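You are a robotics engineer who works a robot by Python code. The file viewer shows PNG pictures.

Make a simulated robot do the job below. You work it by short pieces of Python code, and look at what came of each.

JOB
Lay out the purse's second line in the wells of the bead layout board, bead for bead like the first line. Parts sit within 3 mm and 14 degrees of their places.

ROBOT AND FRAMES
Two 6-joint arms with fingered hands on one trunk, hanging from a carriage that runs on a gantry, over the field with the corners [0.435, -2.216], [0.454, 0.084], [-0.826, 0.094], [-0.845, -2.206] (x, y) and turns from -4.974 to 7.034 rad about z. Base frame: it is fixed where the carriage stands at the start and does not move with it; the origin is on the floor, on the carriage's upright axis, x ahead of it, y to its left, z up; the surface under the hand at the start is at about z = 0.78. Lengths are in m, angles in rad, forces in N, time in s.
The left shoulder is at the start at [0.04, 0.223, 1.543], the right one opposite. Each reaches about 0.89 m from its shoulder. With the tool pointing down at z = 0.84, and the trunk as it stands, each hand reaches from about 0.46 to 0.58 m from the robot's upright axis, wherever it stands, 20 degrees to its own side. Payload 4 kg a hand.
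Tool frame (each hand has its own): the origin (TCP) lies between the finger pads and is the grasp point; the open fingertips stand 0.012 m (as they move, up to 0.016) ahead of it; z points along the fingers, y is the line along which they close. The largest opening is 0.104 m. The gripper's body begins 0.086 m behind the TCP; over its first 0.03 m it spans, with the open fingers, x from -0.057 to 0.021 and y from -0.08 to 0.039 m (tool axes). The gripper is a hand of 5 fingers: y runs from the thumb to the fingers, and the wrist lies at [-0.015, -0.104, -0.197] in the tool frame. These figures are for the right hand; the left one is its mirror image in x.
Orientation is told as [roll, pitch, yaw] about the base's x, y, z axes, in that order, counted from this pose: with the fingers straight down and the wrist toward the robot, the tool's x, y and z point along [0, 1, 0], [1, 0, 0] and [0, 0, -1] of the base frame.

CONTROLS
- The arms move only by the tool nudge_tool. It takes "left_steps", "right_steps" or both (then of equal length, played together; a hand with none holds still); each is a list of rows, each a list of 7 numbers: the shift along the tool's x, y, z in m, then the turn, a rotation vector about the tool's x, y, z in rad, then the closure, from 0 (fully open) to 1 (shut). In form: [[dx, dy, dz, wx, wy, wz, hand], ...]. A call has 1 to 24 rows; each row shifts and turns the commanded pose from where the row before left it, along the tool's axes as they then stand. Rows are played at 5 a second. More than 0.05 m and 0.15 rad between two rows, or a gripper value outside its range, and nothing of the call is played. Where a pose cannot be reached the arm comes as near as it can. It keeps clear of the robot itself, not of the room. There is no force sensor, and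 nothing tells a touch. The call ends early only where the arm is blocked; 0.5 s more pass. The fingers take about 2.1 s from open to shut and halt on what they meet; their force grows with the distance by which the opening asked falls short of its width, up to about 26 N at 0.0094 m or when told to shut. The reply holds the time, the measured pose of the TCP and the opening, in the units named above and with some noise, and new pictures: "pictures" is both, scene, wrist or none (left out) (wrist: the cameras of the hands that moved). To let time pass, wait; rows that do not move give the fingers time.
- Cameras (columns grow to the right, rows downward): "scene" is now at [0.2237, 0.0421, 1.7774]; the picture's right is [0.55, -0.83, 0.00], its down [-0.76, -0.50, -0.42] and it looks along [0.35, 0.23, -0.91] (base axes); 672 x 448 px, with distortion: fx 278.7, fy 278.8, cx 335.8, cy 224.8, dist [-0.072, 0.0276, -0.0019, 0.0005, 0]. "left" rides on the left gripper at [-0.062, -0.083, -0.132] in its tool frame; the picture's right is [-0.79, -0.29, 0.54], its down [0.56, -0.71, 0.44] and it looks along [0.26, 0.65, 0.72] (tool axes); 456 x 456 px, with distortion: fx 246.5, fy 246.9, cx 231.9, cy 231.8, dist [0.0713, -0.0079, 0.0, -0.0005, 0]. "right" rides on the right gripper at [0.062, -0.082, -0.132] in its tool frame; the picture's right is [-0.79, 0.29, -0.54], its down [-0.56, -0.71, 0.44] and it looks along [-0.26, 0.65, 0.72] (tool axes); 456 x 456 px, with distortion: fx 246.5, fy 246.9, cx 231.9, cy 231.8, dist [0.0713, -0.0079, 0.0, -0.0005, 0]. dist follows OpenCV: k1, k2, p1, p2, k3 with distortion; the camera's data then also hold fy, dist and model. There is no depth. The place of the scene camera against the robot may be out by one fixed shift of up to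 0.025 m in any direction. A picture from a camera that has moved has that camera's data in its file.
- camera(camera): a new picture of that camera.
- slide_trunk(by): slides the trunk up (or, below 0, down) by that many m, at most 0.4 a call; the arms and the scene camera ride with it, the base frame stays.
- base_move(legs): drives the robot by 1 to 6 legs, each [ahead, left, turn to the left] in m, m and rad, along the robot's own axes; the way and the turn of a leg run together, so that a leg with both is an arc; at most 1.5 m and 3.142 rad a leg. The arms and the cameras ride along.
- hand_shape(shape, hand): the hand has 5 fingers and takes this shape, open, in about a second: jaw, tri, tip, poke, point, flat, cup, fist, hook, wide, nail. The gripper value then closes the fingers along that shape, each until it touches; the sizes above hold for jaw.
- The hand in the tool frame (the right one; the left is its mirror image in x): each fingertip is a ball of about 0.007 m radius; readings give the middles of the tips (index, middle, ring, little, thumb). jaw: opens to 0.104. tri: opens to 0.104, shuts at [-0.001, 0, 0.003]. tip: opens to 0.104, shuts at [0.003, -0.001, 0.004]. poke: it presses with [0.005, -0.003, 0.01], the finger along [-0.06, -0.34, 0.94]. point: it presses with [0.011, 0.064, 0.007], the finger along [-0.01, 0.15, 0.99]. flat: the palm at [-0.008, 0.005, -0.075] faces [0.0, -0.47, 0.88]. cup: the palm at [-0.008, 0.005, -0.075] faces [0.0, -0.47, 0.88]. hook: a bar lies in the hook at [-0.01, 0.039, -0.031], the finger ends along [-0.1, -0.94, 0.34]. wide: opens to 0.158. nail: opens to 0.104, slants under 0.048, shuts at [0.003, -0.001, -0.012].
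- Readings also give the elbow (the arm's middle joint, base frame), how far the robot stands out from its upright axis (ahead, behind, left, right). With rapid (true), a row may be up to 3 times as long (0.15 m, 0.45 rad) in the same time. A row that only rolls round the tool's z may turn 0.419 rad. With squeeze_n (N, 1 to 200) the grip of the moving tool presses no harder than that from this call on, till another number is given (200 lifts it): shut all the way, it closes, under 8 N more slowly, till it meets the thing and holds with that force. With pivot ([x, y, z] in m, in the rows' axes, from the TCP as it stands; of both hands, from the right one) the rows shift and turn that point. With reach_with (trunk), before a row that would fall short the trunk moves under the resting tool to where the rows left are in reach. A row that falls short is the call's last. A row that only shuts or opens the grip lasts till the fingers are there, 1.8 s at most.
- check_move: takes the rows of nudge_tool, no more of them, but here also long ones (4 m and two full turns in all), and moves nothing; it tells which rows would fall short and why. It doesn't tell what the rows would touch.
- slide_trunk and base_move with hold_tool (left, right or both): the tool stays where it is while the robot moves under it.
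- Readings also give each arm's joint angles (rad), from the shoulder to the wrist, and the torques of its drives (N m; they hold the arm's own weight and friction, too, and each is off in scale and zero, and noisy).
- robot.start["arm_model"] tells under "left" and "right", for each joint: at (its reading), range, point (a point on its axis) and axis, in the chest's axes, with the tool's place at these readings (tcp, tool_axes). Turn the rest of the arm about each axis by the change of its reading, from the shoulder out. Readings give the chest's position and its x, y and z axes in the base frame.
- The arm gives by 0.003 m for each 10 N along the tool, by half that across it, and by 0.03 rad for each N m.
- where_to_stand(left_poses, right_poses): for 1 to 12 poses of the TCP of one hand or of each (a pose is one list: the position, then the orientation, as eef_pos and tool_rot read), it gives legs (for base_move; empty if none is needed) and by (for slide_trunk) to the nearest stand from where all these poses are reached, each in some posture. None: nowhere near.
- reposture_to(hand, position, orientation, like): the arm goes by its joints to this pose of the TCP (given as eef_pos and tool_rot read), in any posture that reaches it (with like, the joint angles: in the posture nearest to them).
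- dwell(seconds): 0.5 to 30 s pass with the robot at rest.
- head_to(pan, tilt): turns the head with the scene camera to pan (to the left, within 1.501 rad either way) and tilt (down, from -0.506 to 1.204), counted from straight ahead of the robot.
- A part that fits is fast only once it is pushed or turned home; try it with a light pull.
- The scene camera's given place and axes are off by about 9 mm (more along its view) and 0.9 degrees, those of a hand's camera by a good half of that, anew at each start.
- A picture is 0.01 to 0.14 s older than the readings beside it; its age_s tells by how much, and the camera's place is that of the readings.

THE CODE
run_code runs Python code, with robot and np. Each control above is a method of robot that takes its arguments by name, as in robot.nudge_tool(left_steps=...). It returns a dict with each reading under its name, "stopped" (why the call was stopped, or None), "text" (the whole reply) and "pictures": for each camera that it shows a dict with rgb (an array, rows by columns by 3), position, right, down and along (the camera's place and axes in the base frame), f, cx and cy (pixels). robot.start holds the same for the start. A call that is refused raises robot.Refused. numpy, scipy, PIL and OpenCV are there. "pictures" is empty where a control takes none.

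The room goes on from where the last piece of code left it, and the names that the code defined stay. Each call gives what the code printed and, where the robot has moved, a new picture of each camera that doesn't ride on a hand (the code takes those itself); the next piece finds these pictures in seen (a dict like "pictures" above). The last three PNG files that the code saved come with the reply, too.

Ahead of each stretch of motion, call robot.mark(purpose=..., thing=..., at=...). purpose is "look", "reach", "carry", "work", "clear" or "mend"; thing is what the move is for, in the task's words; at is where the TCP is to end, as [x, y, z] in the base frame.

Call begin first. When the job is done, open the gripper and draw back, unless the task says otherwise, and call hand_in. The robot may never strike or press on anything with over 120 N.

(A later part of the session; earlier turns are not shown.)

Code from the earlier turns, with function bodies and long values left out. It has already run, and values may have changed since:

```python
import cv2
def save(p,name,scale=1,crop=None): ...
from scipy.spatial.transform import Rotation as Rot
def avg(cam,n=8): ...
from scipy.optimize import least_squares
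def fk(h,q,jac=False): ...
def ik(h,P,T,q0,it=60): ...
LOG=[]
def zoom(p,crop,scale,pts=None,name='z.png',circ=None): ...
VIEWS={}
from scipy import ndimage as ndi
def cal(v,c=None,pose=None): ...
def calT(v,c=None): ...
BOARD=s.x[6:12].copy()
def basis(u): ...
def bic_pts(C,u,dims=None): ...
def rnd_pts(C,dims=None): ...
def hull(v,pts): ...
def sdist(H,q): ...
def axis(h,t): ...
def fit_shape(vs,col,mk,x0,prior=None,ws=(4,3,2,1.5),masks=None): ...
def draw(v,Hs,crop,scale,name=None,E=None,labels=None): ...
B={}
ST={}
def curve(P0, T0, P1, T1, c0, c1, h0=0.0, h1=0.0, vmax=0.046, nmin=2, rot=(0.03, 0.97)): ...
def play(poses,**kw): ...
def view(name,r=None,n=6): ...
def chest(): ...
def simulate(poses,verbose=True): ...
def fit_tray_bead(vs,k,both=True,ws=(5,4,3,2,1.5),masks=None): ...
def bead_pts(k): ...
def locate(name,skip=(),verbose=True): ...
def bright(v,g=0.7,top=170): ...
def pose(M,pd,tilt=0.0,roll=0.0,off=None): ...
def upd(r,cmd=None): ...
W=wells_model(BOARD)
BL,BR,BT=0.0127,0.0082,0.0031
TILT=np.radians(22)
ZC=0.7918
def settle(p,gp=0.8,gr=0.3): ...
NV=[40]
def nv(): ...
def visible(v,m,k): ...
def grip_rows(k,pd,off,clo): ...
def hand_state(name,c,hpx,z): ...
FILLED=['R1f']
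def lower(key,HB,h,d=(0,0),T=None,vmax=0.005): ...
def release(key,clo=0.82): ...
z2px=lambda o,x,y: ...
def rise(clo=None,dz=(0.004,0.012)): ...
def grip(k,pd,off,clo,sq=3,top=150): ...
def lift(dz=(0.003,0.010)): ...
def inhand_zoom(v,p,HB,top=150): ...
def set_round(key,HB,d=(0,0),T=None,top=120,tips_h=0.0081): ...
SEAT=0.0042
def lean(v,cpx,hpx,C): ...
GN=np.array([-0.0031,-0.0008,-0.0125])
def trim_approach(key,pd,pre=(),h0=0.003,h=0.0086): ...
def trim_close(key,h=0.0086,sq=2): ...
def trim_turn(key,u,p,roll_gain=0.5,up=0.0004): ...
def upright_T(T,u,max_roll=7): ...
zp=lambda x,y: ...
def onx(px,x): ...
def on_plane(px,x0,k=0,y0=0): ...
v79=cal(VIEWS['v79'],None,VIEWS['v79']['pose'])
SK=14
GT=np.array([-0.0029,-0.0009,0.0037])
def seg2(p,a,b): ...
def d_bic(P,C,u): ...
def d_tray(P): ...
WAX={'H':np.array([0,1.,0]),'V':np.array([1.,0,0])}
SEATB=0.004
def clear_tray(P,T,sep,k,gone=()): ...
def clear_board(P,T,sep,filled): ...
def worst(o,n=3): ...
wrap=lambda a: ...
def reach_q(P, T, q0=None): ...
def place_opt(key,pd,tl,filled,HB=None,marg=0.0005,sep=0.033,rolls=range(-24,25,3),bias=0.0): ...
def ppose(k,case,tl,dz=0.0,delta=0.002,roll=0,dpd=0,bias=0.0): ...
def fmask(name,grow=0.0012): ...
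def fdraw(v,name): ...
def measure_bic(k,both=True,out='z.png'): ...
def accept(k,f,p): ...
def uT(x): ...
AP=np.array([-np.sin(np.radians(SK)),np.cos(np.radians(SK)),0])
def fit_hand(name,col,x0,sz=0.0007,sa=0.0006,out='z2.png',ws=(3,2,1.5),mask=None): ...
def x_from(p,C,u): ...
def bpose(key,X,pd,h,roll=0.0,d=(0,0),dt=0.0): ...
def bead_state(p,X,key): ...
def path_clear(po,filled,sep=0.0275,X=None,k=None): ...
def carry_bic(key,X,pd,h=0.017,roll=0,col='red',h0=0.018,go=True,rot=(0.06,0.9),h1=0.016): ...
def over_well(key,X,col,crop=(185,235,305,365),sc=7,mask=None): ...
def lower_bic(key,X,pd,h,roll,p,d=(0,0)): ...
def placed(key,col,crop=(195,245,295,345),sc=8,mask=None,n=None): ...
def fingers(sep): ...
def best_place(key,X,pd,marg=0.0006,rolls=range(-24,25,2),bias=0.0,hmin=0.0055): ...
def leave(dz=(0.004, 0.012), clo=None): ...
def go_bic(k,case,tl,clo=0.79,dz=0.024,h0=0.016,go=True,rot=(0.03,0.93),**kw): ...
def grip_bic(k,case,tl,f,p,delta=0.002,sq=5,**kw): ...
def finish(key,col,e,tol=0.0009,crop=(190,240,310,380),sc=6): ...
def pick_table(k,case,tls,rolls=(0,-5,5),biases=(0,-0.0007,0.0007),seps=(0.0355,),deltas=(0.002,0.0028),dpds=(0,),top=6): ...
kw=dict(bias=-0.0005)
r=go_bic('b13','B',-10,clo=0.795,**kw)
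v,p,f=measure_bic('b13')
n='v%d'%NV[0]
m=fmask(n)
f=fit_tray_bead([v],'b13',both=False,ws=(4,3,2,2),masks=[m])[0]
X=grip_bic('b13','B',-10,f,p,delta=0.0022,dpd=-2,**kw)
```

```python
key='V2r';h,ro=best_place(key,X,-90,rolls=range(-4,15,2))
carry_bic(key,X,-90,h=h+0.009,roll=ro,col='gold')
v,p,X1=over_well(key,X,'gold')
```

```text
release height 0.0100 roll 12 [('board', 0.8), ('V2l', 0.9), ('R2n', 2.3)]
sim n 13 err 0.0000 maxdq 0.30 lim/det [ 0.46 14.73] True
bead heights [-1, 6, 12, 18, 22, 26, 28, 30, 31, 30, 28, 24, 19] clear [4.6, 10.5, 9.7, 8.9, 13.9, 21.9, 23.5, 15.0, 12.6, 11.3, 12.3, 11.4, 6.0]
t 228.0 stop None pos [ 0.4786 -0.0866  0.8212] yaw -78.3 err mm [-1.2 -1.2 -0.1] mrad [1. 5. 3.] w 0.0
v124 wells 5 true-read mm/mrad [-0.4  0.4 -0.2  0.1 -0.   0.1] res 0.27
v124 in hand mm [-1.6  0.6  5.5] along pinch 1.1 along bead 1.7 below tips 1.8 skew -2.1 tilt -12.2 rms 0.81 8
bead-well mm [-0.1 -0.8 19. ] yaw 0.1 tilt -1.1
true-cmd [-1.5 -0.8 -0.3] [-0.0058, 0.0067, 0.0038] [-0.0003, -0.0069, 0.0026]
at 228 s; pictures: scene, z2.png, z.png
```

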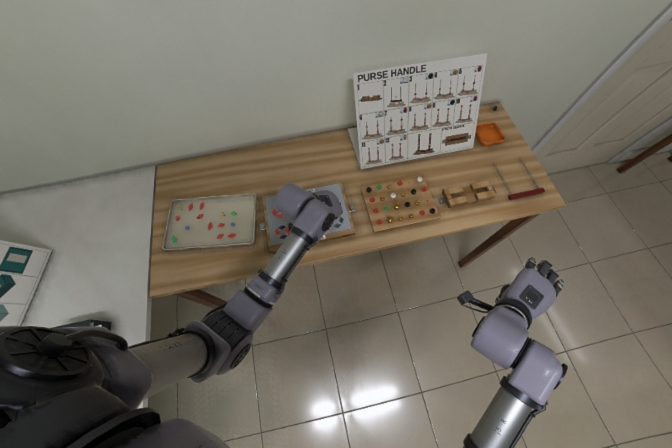

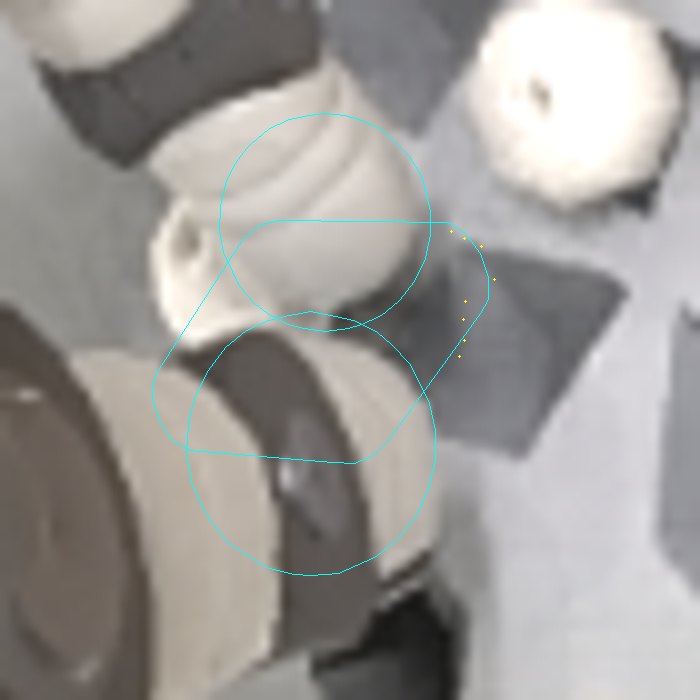

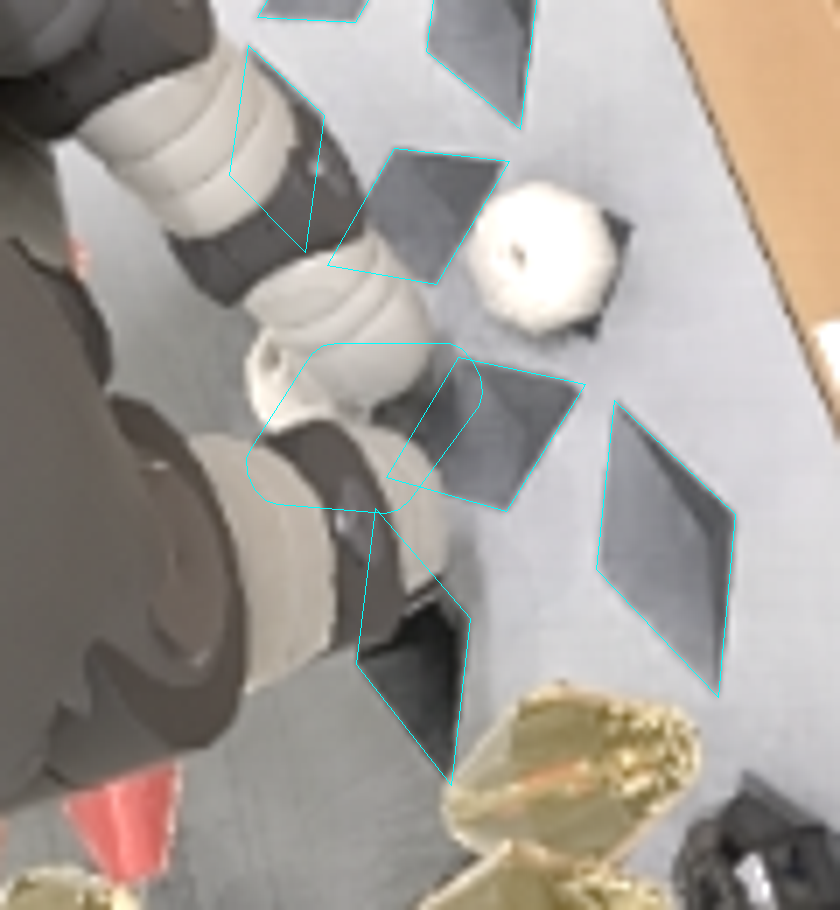

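```python
n=nv();view(n,n=12);p=locate(n,FILLED);VIEWS[n]['pose']=p;v=cal(VIEWS[n],None,p)
save(bright(v),'l.png',2)
Hs=[hull(v,bic_pts(W[k]+[0,0,SEATB],WAX[k[0]])) if k[0]!='R' else hull(v,rnd_pts(W[k]+[0,0,SEAT])) for k in FILLED]
draw(bright(v),Hs,(170,310,340,456),6,'z.png');
s=avg('scene',12);save(s,'s.png',7,crop=(150,170,370,260))
```

```text
v125 wells 5 true-read mm/mrad [-0.4  0.4 -0.2  0.1 -0.   0.1] res 0.28
at 228 s; pictures: l.png, z.png, s.png
```

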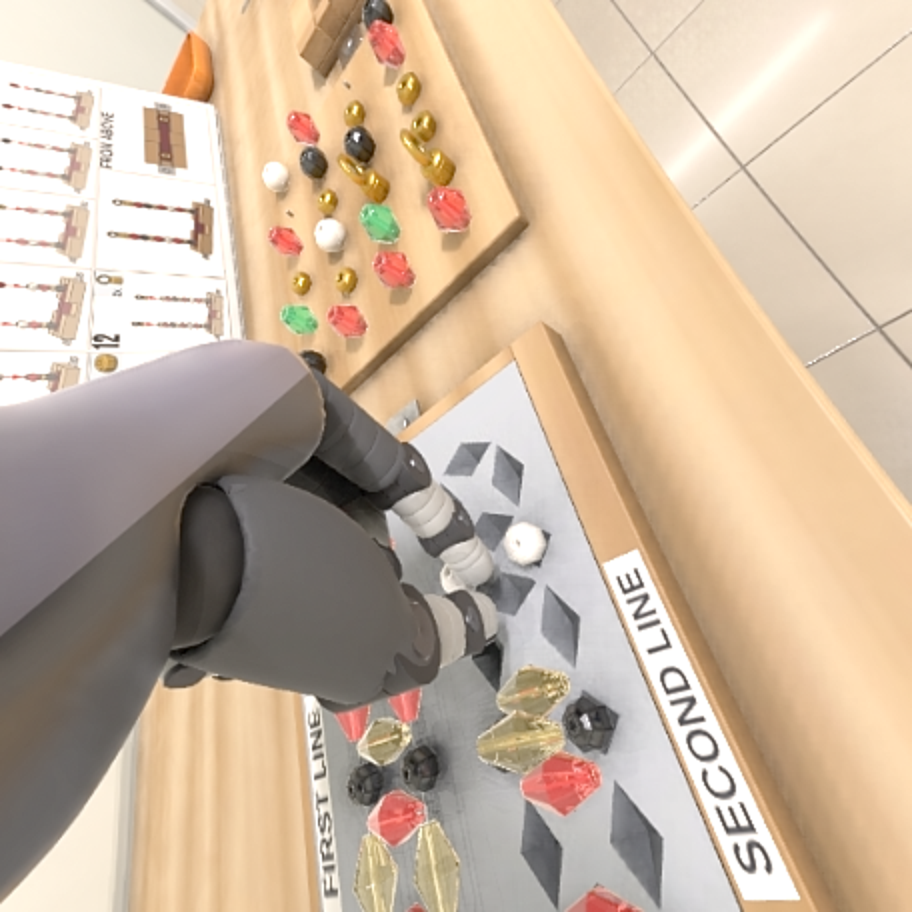

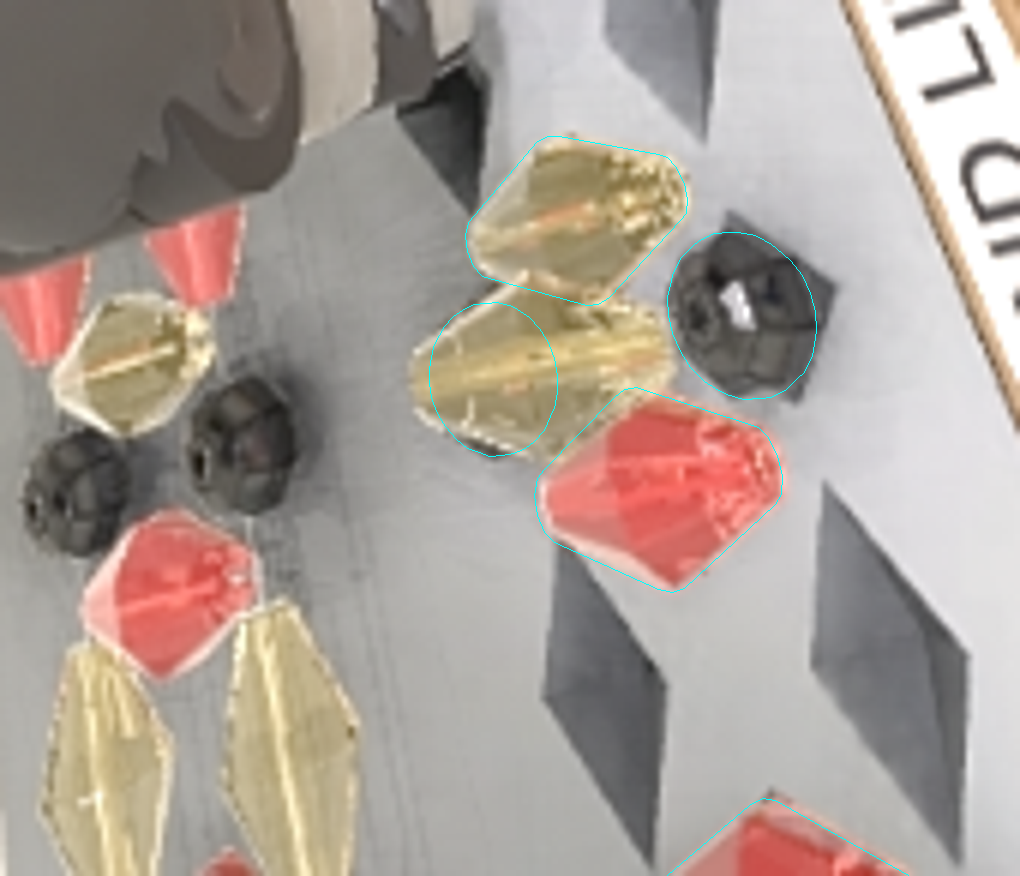

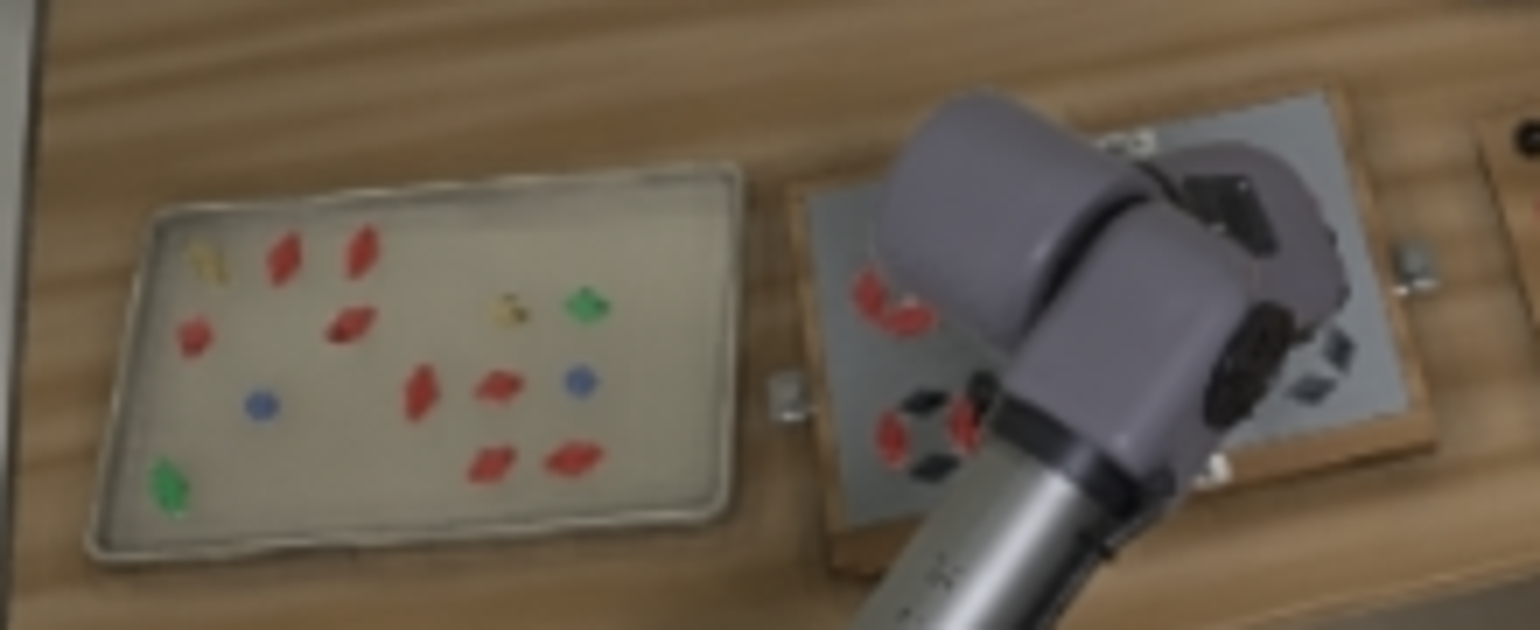

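```python
def occl(v,keys,grow=1):
    m=np.zeros((456,456),np.uint8)
    for k in keys:
        H=hull(v,bic_pts(W[k]+[0,0,SEATB],WAX[k[0]])) if k[0]!='R' else hull(v,rnd_pts(W[k]+[0,0,SEAT]))
        cv2.fillConvexPoly(m,np.round(H*16).astype(np.int32),1,shift=4)
    return ndi.binary_dilation(m,iterations=grow)
vF=v;zoom(bright(avg('left',20),0.8,200),(225,325,310,410),11,name='z2.png')
def gaps(C,u):
    u_,a,b=basis(u);th=np.linspace(0,2*np.pi,36,endpoint=False);ring=np.cos(th)[:,None]*a+np.sin(th)[:,None]*b
    P=np.vstack([C+u*s+ring*(BR-(BR-BT)*abs(s)/BL) for s in np.linspace(-BL,BL,27)])
    return np.array([d_bic(P,W['V1r']+[0,0,SEATB],WAX['V']).min(),d_bic(P,W['V2l']+[0,0,SEATB],WAX['V']).min(),(np.linalg.norm(P-W['R1f']-[0,0,SEAT],axis=1)-0.0068).min(),(np.linalg.norm(P-W['R1n']-[0,0,SEAT],axis=1)-0.0068).min(),(P[:,2]-BOARD[2]).min()])
m=occl(v,['V1r','V2l','R1n'])
for t0_ in (0,15,30):
  for x0_ in (0.481,0.486):
    ff=fit_shape([v],'gold',lambda x:bic_pts(x[:3],axis(x[3],x[4])),[x0_,-0.041,BOARD[2]+0.014,0,np.radians(t0_)],prior=lambda x:np.r_[(x[1]+0.041)/0.001,(x[2]-BOARD[2]-0.014)/0.004],ws=(5,4,3,2),masks=[m]);x=ff[0]
    print(t0_,((x[:3]-W['R1f'])*1000).round(1),np.degrees(x[3:]).round(1),ff[1:3],(gaps(x[:3],axis(x[3],x[4]))*1000).round(1))
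draw(bright(v),[hull(v,bic_pts(x[:3],axis(x[3],x[4])))],(225,325,310,410),11,'z.png',E=ff[3][0]);
```

```text
0 [-16.6  -0.6  16.9] [-8.3 41.6] (0.679359706635431, 28) [2.2 1.5 6.1 0.6 6.2]
0 [-17.8  -0.6  18.2] [-9.  41.5] (0.6925787623071838, 27) [3.3 2.6 7.9 0.5 7.5]
15 [-21.5  -1.   22.5] [-16.7  66.2] (0.5864961000575017, 27) [ 5.9  6.1 13.8  1.4  9.6]
15 [-18.7  -0.6  19.1] [-8.8 39.1] (0.612544535256657, 24) [4.2 3.3 9.1 0.2 8.7]
30 [-17.   -0.6  17.3] [-8.6 41.5] (0.6703004041265735, 27) [2.5 1.8 6.6 0.6 6.5]
30 [-19.9  -0.7  20.2] [-7.5 35.7] (0.6102134368032006, 27) [ 5.3  4.2 11.   0.3 10.3]
at 228 s; pictures: z2.png, z.png
```

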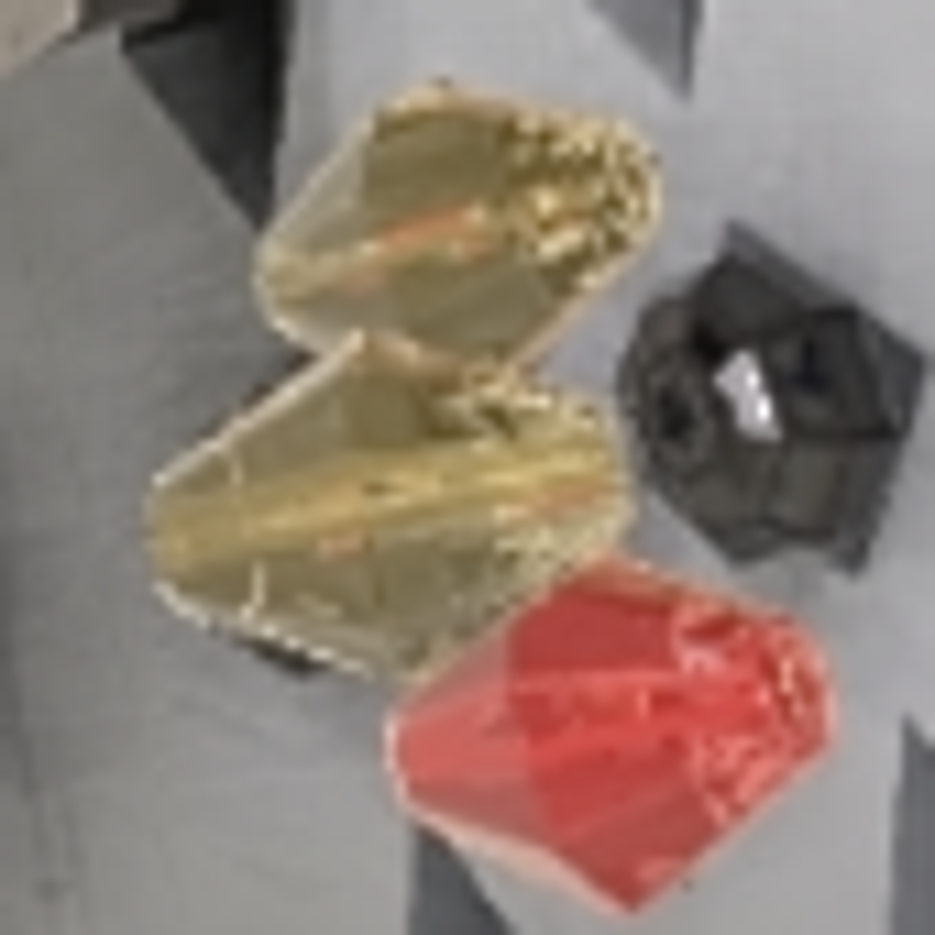

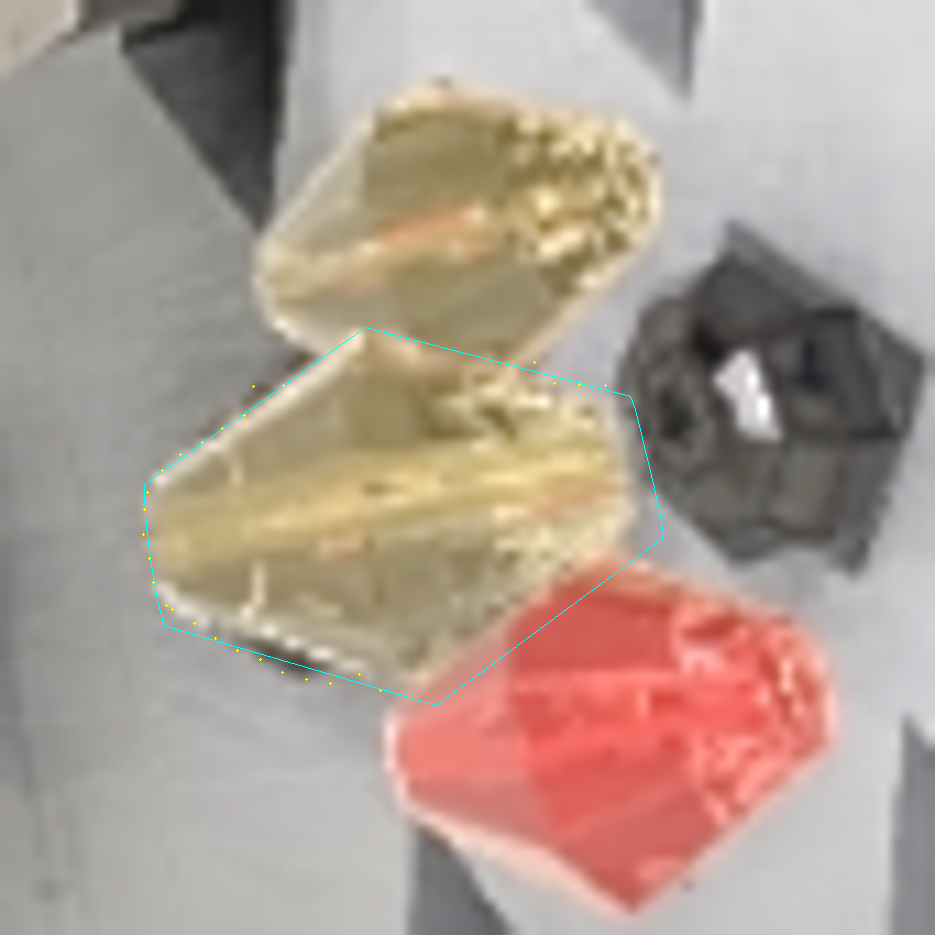

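```python
zz=lambda x,y:(225+x/11-.5,325+y/11-.5)
Em=np.array([zz(*q) for q in[(150,500),(148,535),(158,580),(200,455),(260,410),(320,365),(362,335),(420,350),(520,378),(590,398),(618,425),(630,470),(626,510),(200,615),(270,640),(350,670),(410,688)]])
def f_(x):
    g=gaps(x[:3],axis(x[3],x[4]))
    return np.r_[sdist(hull(vF,bic_pts(x[:3],axis(x[3],x[4]))),Em)/0.5,(g[:2]+0.0003)/0.0004,np.minimum(g[2:]+0.0003,0)/0.0003]
for t0_ in (10,25,40):
    s_=least_squares(f_,[0.483,-0.041,BOARD[2]+0.012,0,np.radians(t0_)],x_scale=[1e-3]*3+[0.05]*2,loss='soft_l1');x=s_.x
    print(((x[:3]-W['R1f'])*1000).round(1),np.degrees(x[3:]).round(1),round(s_.cost,1),(gaps(x[:3],axis(x[3],x[4]))*1000).round(1))
XF=x.copy()
draw(bright(v),[hull(v,bic_pts(x[:3],axis(x[3],x[4])))],(225,325,310,410),11,'z.png',E=Em);
```

```text
[-13.6  -0.4  12.9] [-5.4 20.1] 2.6 [-0.1 -0.7  1.2  0.9  5.2]
[-13.6  -0.4  12.9] [-5.4 20.1] 2.6 [-0.1 -0.7  1.2  0.9  5.2]
[-13.4  -0.4  12.7] [-5.6 21.4] 2.6 [-0.2 -0.7  1.   1.   5.1]
at 228 s; pictures: z.png
```

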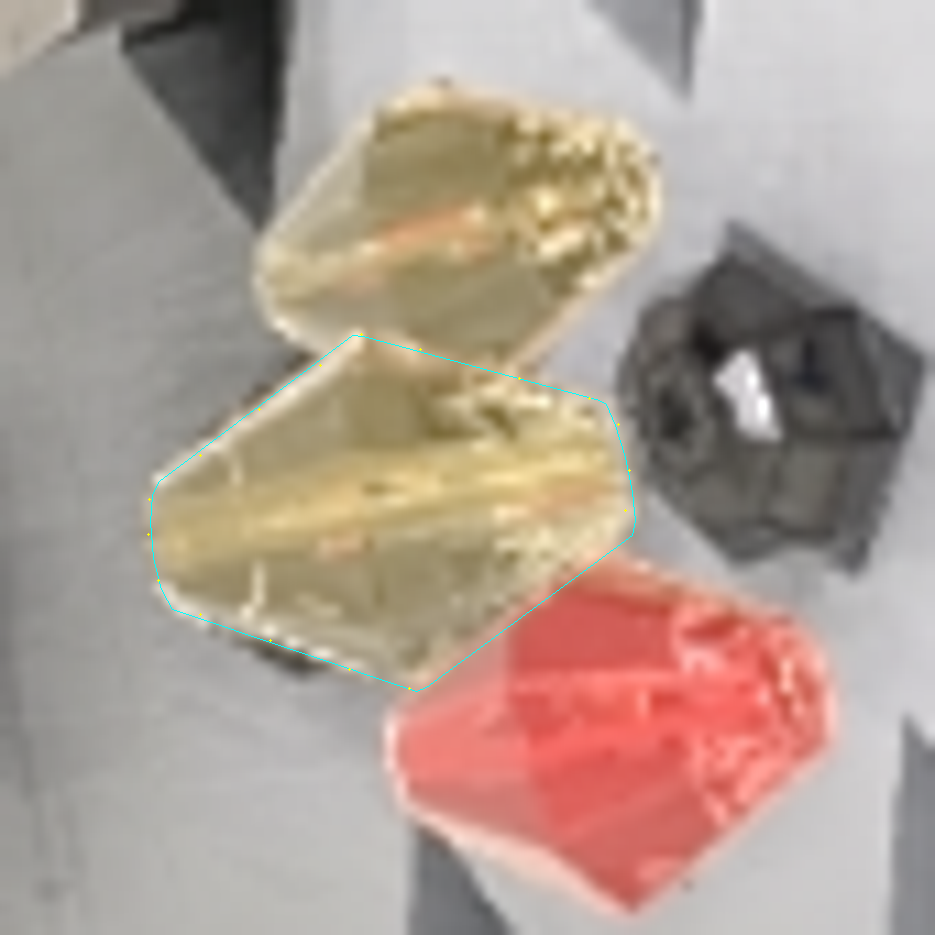

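```python
def lagged(poses,start,q0,tau=0.10,dt=0.02):
    # joint aims follow the rows; the joints follow through two first-order lags
    Rb,tb,_=chest();q=np.array(q0,float);Q=[q];P0,T0=start
    for p_,t_,c in poses:
        for w in (0.5,1.0):
            Tm=Rot.from_rotvec(Rot.from_matrix(t_@T0.T).as_rotvec()*w).as_matrix()@T0
            q,e=ik('left',Rb.T@(P0+(p_-P0)*w-tb),Rb.T@Tm,q);Q.append(q)
        P0,T0=p_,t_
    Q=np.array(Q);ts=np.arange(0,0.1*(len(Q)-1)+0.6,dt);A=np.stack([np.interp(ts,0.1*np.arange(len(Q)),Q[:,j]) for j in range(Q.shape[1])],1)
    a=b=Q[0].copy();out=[]
    for qa in A:
        a=a+(qa-a)*(1-np.exp(-dt/tau));b=b+(a-b)*(1-np.exp(-dt/tau));Pf,Tf=fk('left',b);out.append((Rb@Pf+tb,Rb@Tf))
    return ts,out
Xs=np.r_[-0.003,0.0003,0.0055,np.radians(SK-2.3),np.radians(-11.4)]
st=LOG[-2][1];pre=[(st[0]+[0,0,d],st[1],1.0) for d in(0.003,0.010)]
po=pre+curve(pre[-1][0],pre[-1][1],*bpose('V2r',Xs,-90,0.019,12),1,1,h0=0.018,h1=0.016,rot=(0.06,0.9))
print([np.round(((a+b@Xs[:3])-[0,0,0.7963])*1000).tolist() for a,b,c in po])
for tau in (0.08,0.125):
    ts,out=lagged(po,st,VIEWS['v123']['rd']['left_joint angles'],tau)
    print(tau,[np.round(((a+b@Xs[:3])-[0,0,0.7963])*1000).astype(int).tolist() for a,b in out[::7]])
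```

```text
[[519.0, 273.0, -1.0], [519.0, 273.0, 6.0], [519.0, 266.0, 12.0], [516.0, 243.0, 18.0], [511.0, 205.0, 22.0], [506.0, 161.0, 26.0], [501.0, 116.0, 28.0], [496.0, 72.0, 30.0], [491.0, 27.0, 31.0], [486.0, -17.0, 30.0], [482.0, -55.0, 28.0], [479.0, -78.0, 24.0], [478.0, -85.0, 19.0]]
0.08 [[519, 273, -4], [519, 273, -4], [519, 273, -2], [519, 273, 2], [519, 271, 6], [519, 266, 11], [517, 254, 15], [515, 234, 18], [512, 209, 20], [507, 180, 22], [503, 149, 24], [500, 117, 26], [497, 86, 27], [494, 55, 28], [491, 24, 29], [488, -6, 29], [485, -34, 28], [482, -57, 26], [480, -72, 24], [479, -81, 21], [478, -84, 20], [478, -85, 19], [478, -85, 19]]
0.125 [[519, 273, -4], [519, 273, -4], [519, 273, -3], [519, 273, 0], [519, 272, 4], [519, 268, 8], [518, 260, 12], [517, 245, 15], [514, 224, 17], [510, 198, 19], [505, 169, 20], [500, 138, 21], [497, 107, 23], [495, 75, 24], [493, 44, 25], [491, 14, 26], [488, -15, 26], [485, -40, 25], [482, -59, 24], [480, -72, 22], [479, -79, 21], [478, -83, 20], [478, -84, 19]]
at 228 s; pictures: none, as the robot has not moved
```

```python
CF=XF[:3].copy();uF=axis(XF[3],XF[4]);print(CF,np.degrees(XF[3:]))
settle(p,0.5)
Mg=np.array([CF[0]+0.0006,CF[1],BOARD[2]+0.0198])
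Pg,Tg=pose(Mg,-93,8,0,GN);Ph=Pg+[0,0,0.028]
po=curve(*ST['cmd'],Ph,Tg,1.0,1.0,h0=0.006,h1=0.0,nmin=4);assert simulate(po)
print([np.round((a+b@GT-[0,0,0.7963])*1000).tolist() for a,b,c in po])
robot.mark(purpose='mend',thing='amber bicone bead that slipped onto the second line',at=[float(t) for t in Pg])
play(po)
r=robot.hand_shape(shape='nail',hand='left');upd(r,ST['cmd']);ST['c']=0.0
P2=Pg+[0,0,0.016]
po=[(Ph+(P2-Ph)*w,Tg,0.775) for w in (0.05,0.12,0.22,0.36,0.54,0.75,0.92,1.0)];assert simulate(po)
r=play(po,squeeze_n=3);print(r['left_fingertips'])
n=nv();view(n,n=12);p=locate(n,FILLED);VIEWS[n]['pose']=p;v=cal(VIEWS[n],None,p);print('true-cmd',(p[0]-ST['cmd'][0])*1000)
Hs=[hull(v,bic_pts(W[k]+[0,0,SEATB],WAX[k[0]])) if k[0]!='R' else hull(v,rnd_pts(W[k]+[0,0,SEAT])) for k in FILLED]
draw(bright(v),Hs+[hull(v,bic_pts(CF,uF))],(190,240,300,360),8,'z.png');draw(bright(v),[],(190,240,300,360),8,'z2.png');
```

```text
[ 0.4807 -0.0414  0.809 ] [-5.5899 21.3717]
sim n 4 err 0.0000 maxdq 0.15 lim/det [ 0.49 27.8 ] True
[[478.0, -79.0, 26.0], [480.0, -64.0, 28.0], [483.0, -49.0, 30.0], [484.0, -41.0, 32.0]]
t 229.3 stop None pos [ 0.4864 -0.0419  0.8315] yaw -79.0 err mm [ 0.2 -0.2 -0.7] mrad [3. 2. 3.] w 0.0
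sim n 8 err 0.0000 maxdq 0.01 lim/det [ 0.71 27.86] True
t 233.8 stop None pos [ 0.4867 -0.0409  0.8194] yaw -79.0 err mm [ 0.5  0.8 -0.7] mrad [5. 0. 3.] w 0.0242
[[-0.0077, 0.0177, -0.0119], [0.0104, -0.0041, -0.0484], [0.0252, -0.007, -0.0555], [0.0419, -0.01, -0.0621], [-0.0012, -0.0196, -0.0133]]
v126 wells 4 true-read mm/mrad [-0.8 -0.5  0.5 -0.1  0.   0. ] res 0.2
true-cmd [-0.294   0.3536 -0.2287]
at 234 s; pictures: scene, z.png, z2.png
```

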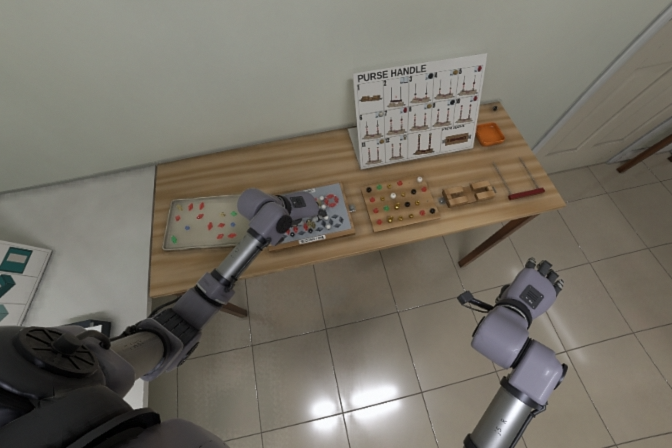

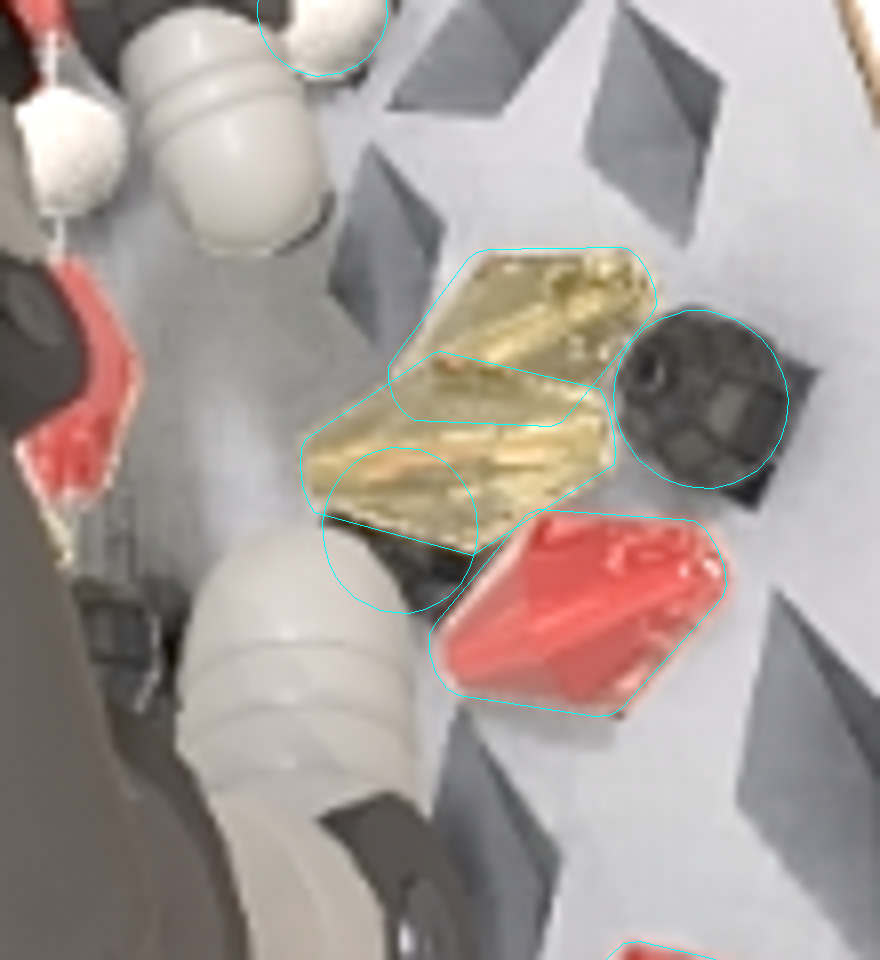

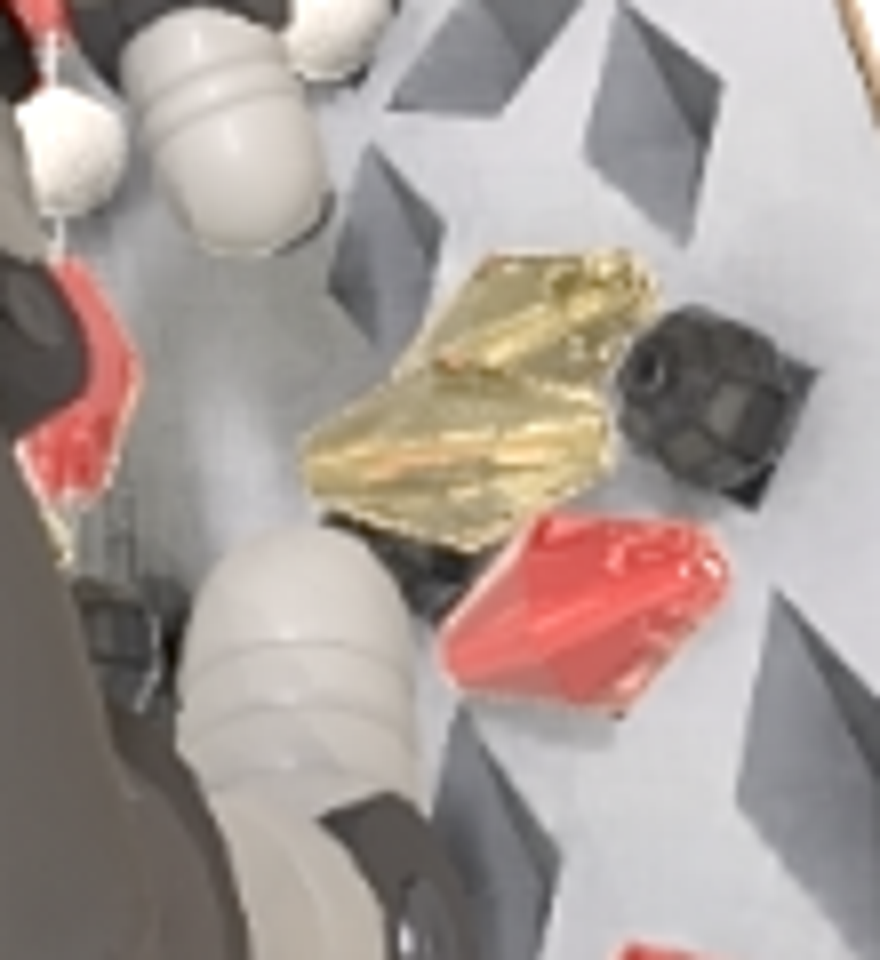

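```python
settle(p,0.8)
Mg=np.array([CF[0]+0.0006,CF[1],BOARD[2]+0.0194]);Pg,Tg=pose(Mg,-93,8,0,GN)
po=curve(*ST['cmd'],Pg,Tg,0.825,0.825,h1=0.004,vmax=0.006,nmin=4);r=play(po);print(r['left_fingertips'][0],r['left_fingertips'][4],r['left_joint torques'])
n=nv();view(n,n=12);p=locate(n,FILLED);VIEWS[n]['pose']=p;v=cal(VIEWS[n],None,p);print('true-cmd',(p[0]-ST['cmd'][0])*1000)
tp=p[0]+np.array(r['left_fingertips'])[[0,4]]@p[1].T;print('tips-CF',((tp-CF)*1000).round(1),'GN-CF',(p[0]+p[1]@GN-CF)*1000)
Hs=[hull(v,bic_pts(W[k]+[0,0,SEATB],WAX[k[0]])) for k in('V1r','V2l')]
draw(bright(v),Hs+[hull(v,bic_pts(CF,uF))],(190,245,280,345),9,'z.png');
```

```text
t 235.0 stop None pos [ 0.487  -0.0421  0.8037] yaw -79.0 err mm [ 0.8 -0.4 -0.1] mrad [4. 1. 2.] w 0.0198
[-0.0061, 0.0148, -0.0118] [-0.001, -0.0169, -0.0134] [7.34, 6.31, 0.02, 6.9, -0.68, 0.61, 0.18]
v127 wells 3 true-read mm/mrad [-0.   0.4 -0.2  0.   0.  -0. ] res 0.19
true-cmd [ 0.7397  0.0457 -0.3316]
tips-CF [[  1.5 -15.9   5.7]
 [  0.2  16.2   7.1]] GN-CF [ 1.3477 -0.0196  6.3625]
at 235 s; pictures: scene, z.png
```

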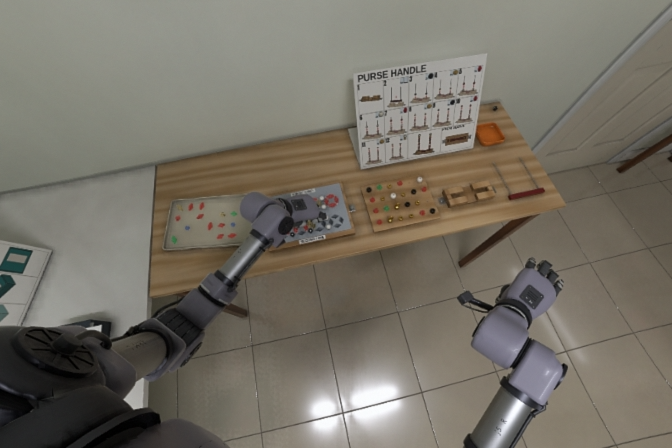

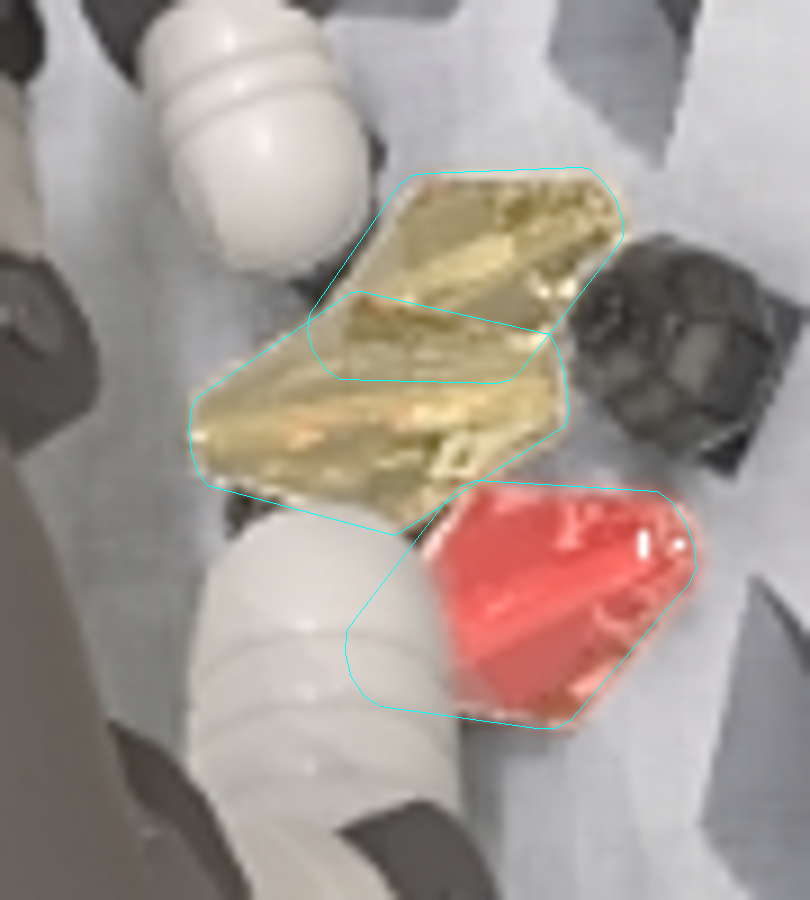

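```python
P,T=ST['cmd'];P=P+[-0.0013,0,0.0002]
r=play([(P,T,0.825),(P,T,1.0),(P,T,1.0)],squeeze_n=3);print(r['left_fingertips'][0],r['left_fingertips'][4],r['left_joint torques'])
n=nv();view(n,n=12);p=locate(n,FILLED);VIEWS[n]['pose']=p;v=cal(VIEWS[n],None,p);print('true-cmd',(p[0]-ST['cmd'][0])*1000)
tp=p[0]+np.array(r['left_fingertips'])[[0,4]]@p[1].T;print('tips-CF',((tp-CF)*1000).round(1),'GN-CF',(p[0]+p[1]@GN-CF)*1000)
Hs=[hull(v,bic_pts(W[k]+[0,0,SEATB],WAX[k[0]])) for k in('V1r','V2l')]
draw(bright(v),Hs+[hull(v,bic_pts(CF,uF))],(190,245,280,345),9,'z.png');
```

```text
t 236.5 stop None pos [ 0.4866 -0.042   0.8043] yaw -78.8 err mm [ 1.6 -0.4  0.3] mrad [5. 0. 3.] w 0.0089
[-0.0068, 0.0093, -0.0107] [0.0, -0.0124, -0.0126] [6.97, 5.9, 0.07, 6.15, -0.83, 0.49, 0.16]
v128 wells 2 true-read mm/mrad [-0.8  0.2 -0.3  0.  -0.  -0. ] res 0.06
true-cmd [ 0.8302 -0.1143  0.0016]
tips-CF [[ -1.3 -10.8   4.9]
 [  0.9  11.8   7.1]] GN-CF [ 0.1309 -0.1861  6.8928]
at 236 s; pictures: scene, z.png
```

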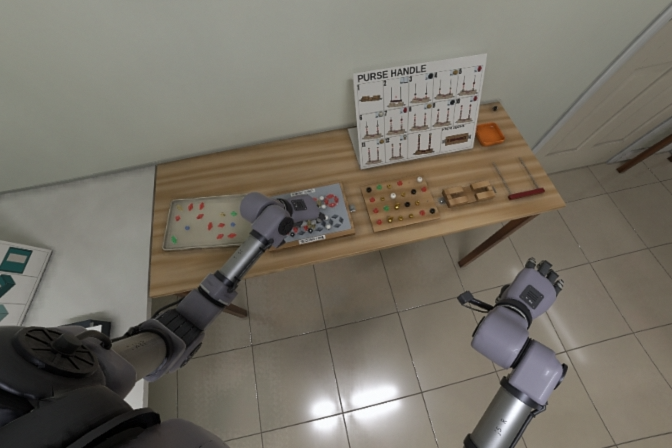

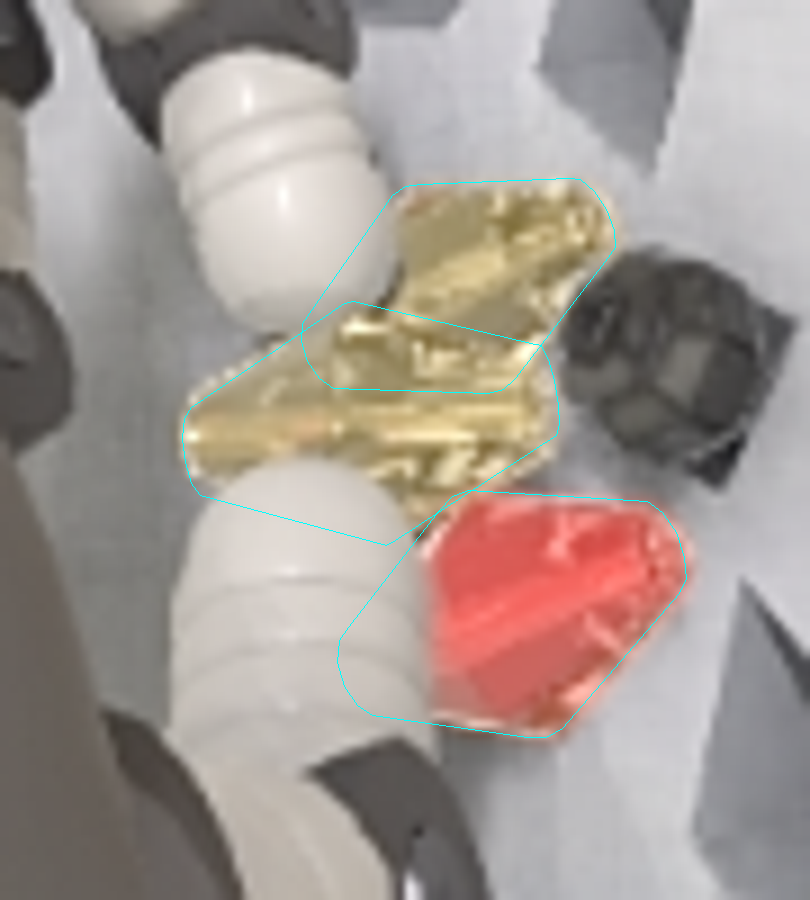

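```python
X0=x_from(p,CF,uF);print(X0[:3]*1000,np.degrees(X0[3:]))
P,T=ST['cmd'];r=play([(P+[0,0,d],T,1.0) for d in(0.003,0.008,0.012)]);print(r['left_fingertips'][0],r['left_fingertips'][4])
n=nv();view(n,n=12);p=locate(n,FILLED);VIEWS[n]['pose']=p;v=cal(VIEWS[n],None,p)
Hs=[hull(v,bic_pts(W[k]+[0,0,SEATB],WAX[k[0]])) for k in('V1r','V2l')]+[hull(v,rnd_pts(W[k]+[0,0,SEAT])) for k in('R1f','R1n')]
draw(bright(v),Hs+[hull(calT(VIEWS[n]),bic_pts(X0[:3],uT(X0[3:])))],(195,245,295,345),9,'z.png');
```

```text
[-4.1272 -1.2083 -5.6926] [16.5656 13.4136]
t 237.6 stop None pos [ 0.4856 -0.0423  0.8161] yaw -79.0 err mm [ 0.7 -0.7  0.2] mrad [4. 0. 3.] w 0.0091
[-0.0064, 0.0097, -0.0123] [0.0, -0.0124, -0.0126]
v129 wells 3 true-read mm/mrad [-0.4  0.7 -0.8  0.1  0.  -0. ] res 0.23
at 238 s; pictures: scene, z.png
```

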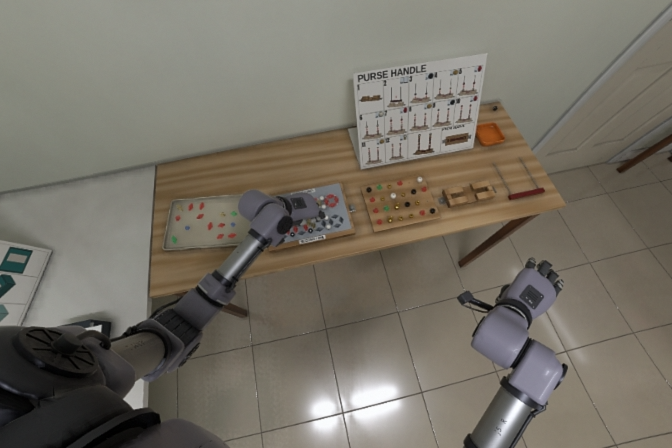

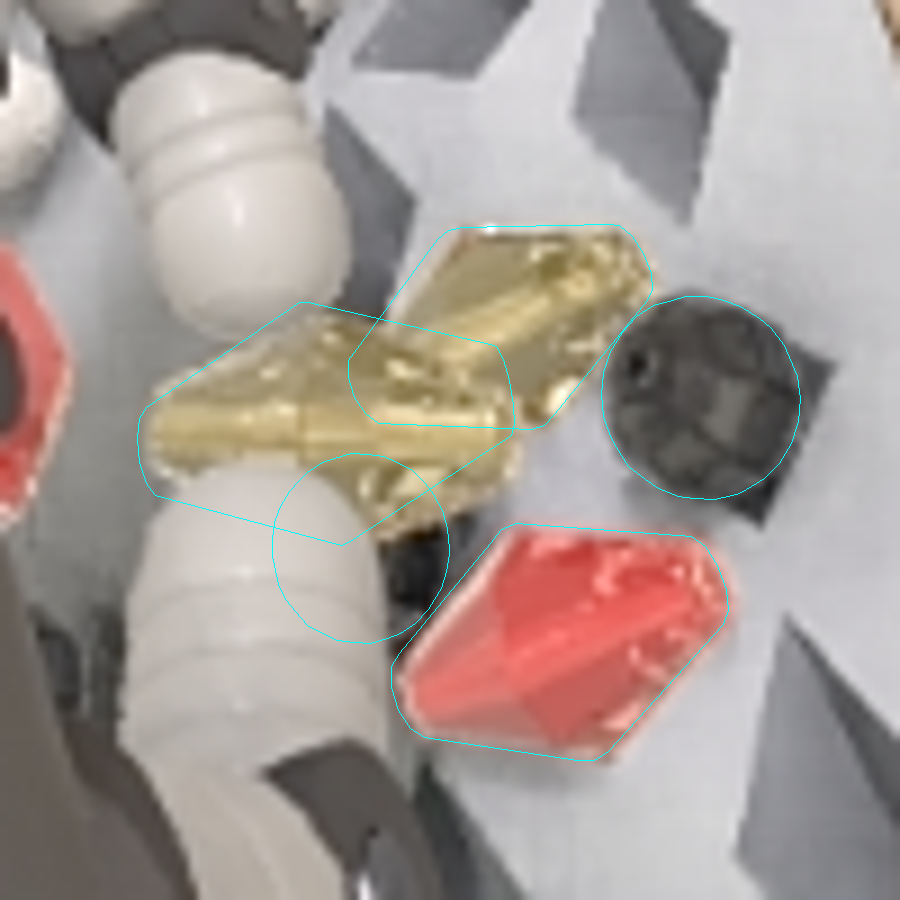

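```python
fingers_tip=fingers
def fingers_nail(sep):
    yi,yt=(sep/2-0.0012,-sep/2-0.0012) if np.isscalar(sep) else sep
    I=np.array([-0.0066-0.05*(yi-0.0101),yi,-0.012]);Tt=np.array([0,yt,-0.013])
    ch=[(I,.0075,I+[-0.0012,0.0145,-0.0055],.0082),(I+[-0.0012,0.0145,-0.0055],.0082,I+[-0.0027,0.0305,-0.025],.0092),(Tt,.008,Tt+[0,-0.025,-0.015],.0088),(Tt+[0,-0.025,-0.015],.011,Tt+[0,-0.03,-0.05],.012),
        (np.array([0.01,0.03,-0.032]),.009,np.array([0.01,0,-0.033]),.0085),(np.array([0.027,0.027,-0.038]),.009,np.array([0.027,-0.003,-0.04]),.0085),(np.array([0.045,0.02,-0.048]),.009,np.array([0.043,-0.005,-0.047]),.0085)]
    w=np.linspace(0,1,7)[:,None]
    return np.vstack([a+(b-a)*w for a,_,b,_ in ch]),np.concatenate([ra+(rb-ra)*w[:,0] for _,ra,_,rb in ch])
fingers=fingers_nail;GT_tip=GT.copy();GT=GN.copy();OPEN=(0.0155,-0.018)
vt=calT(VIEWS[n]);Em=np.array([(195+x/9-.5,245+y/9-.5) for x,y in[(142,415),(142,455),(200,378),(280,335),(318,312),(400,355),(470,388),(512,410),(522,450),(515,478),(470,508),(400,538)]])
f_=lambda x:np.r_[sdist(hull(vt,bic_pts(x[:3],uT(x[3:]))),Em)/0.4,(x[2]-X0[2])/0.0007,((x[:3]-GN)@AP)/0.0007,(x[4]-X0[4])/0.1]
s_=least_squares(f_,X0,x_scale=[1e-3]*3+[0.05]*2);X=s_.x;print(X[:3]*1000,np.degrees(X[3:])-[SK,0],s_.cost)
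draw(bright(v),[hull(vt,bic_pts(X[:3],uT(X[3:])))],(195,245,295,345),9,'z.png',E=Em)
key='V2r';h,ro=best_place(key,X,-90,rolls=range(-4,11,2),hmin=0.0048)
Pp,Tp=bpose(key,X,-90,h+0.008,ro);po=curve(*ST['cmd'],Pp,Tp,1,1,h0=0.002,h1=0.012,vmax=0.015,rot=(0.05,0.85));simulate(po)
print([np.round((a+b@X[:3]-[0,0,0.7963])*1000).tolist() for a,b,c in po],path_clear(po,FILLED,0.023))
```

```text
[-3.7452 -2.4787 -5.5672] [14.4565 12.6813] 9.249140257375373
release height 0.0091 roll -4 [('R2f', 0.7), ('V2l', 3.5), ('board', 7.7)]
sim n 6 err 0.0000 maxdq 0.10 lim/det [ 0.66 29.03] True
[[480.0, -43.0, 26.0], [479.0, -54.0, 27.0], [479.0, -65.0, 28.0], [478.0, -77.0, 26.0], [478.0, -84.0, 21.0], [478.0, -85.0, 17.0]] [13.0, 16.4, 15.0, 15.8, 11.1, 7.9]
at 238 s; pictures: z.png
```

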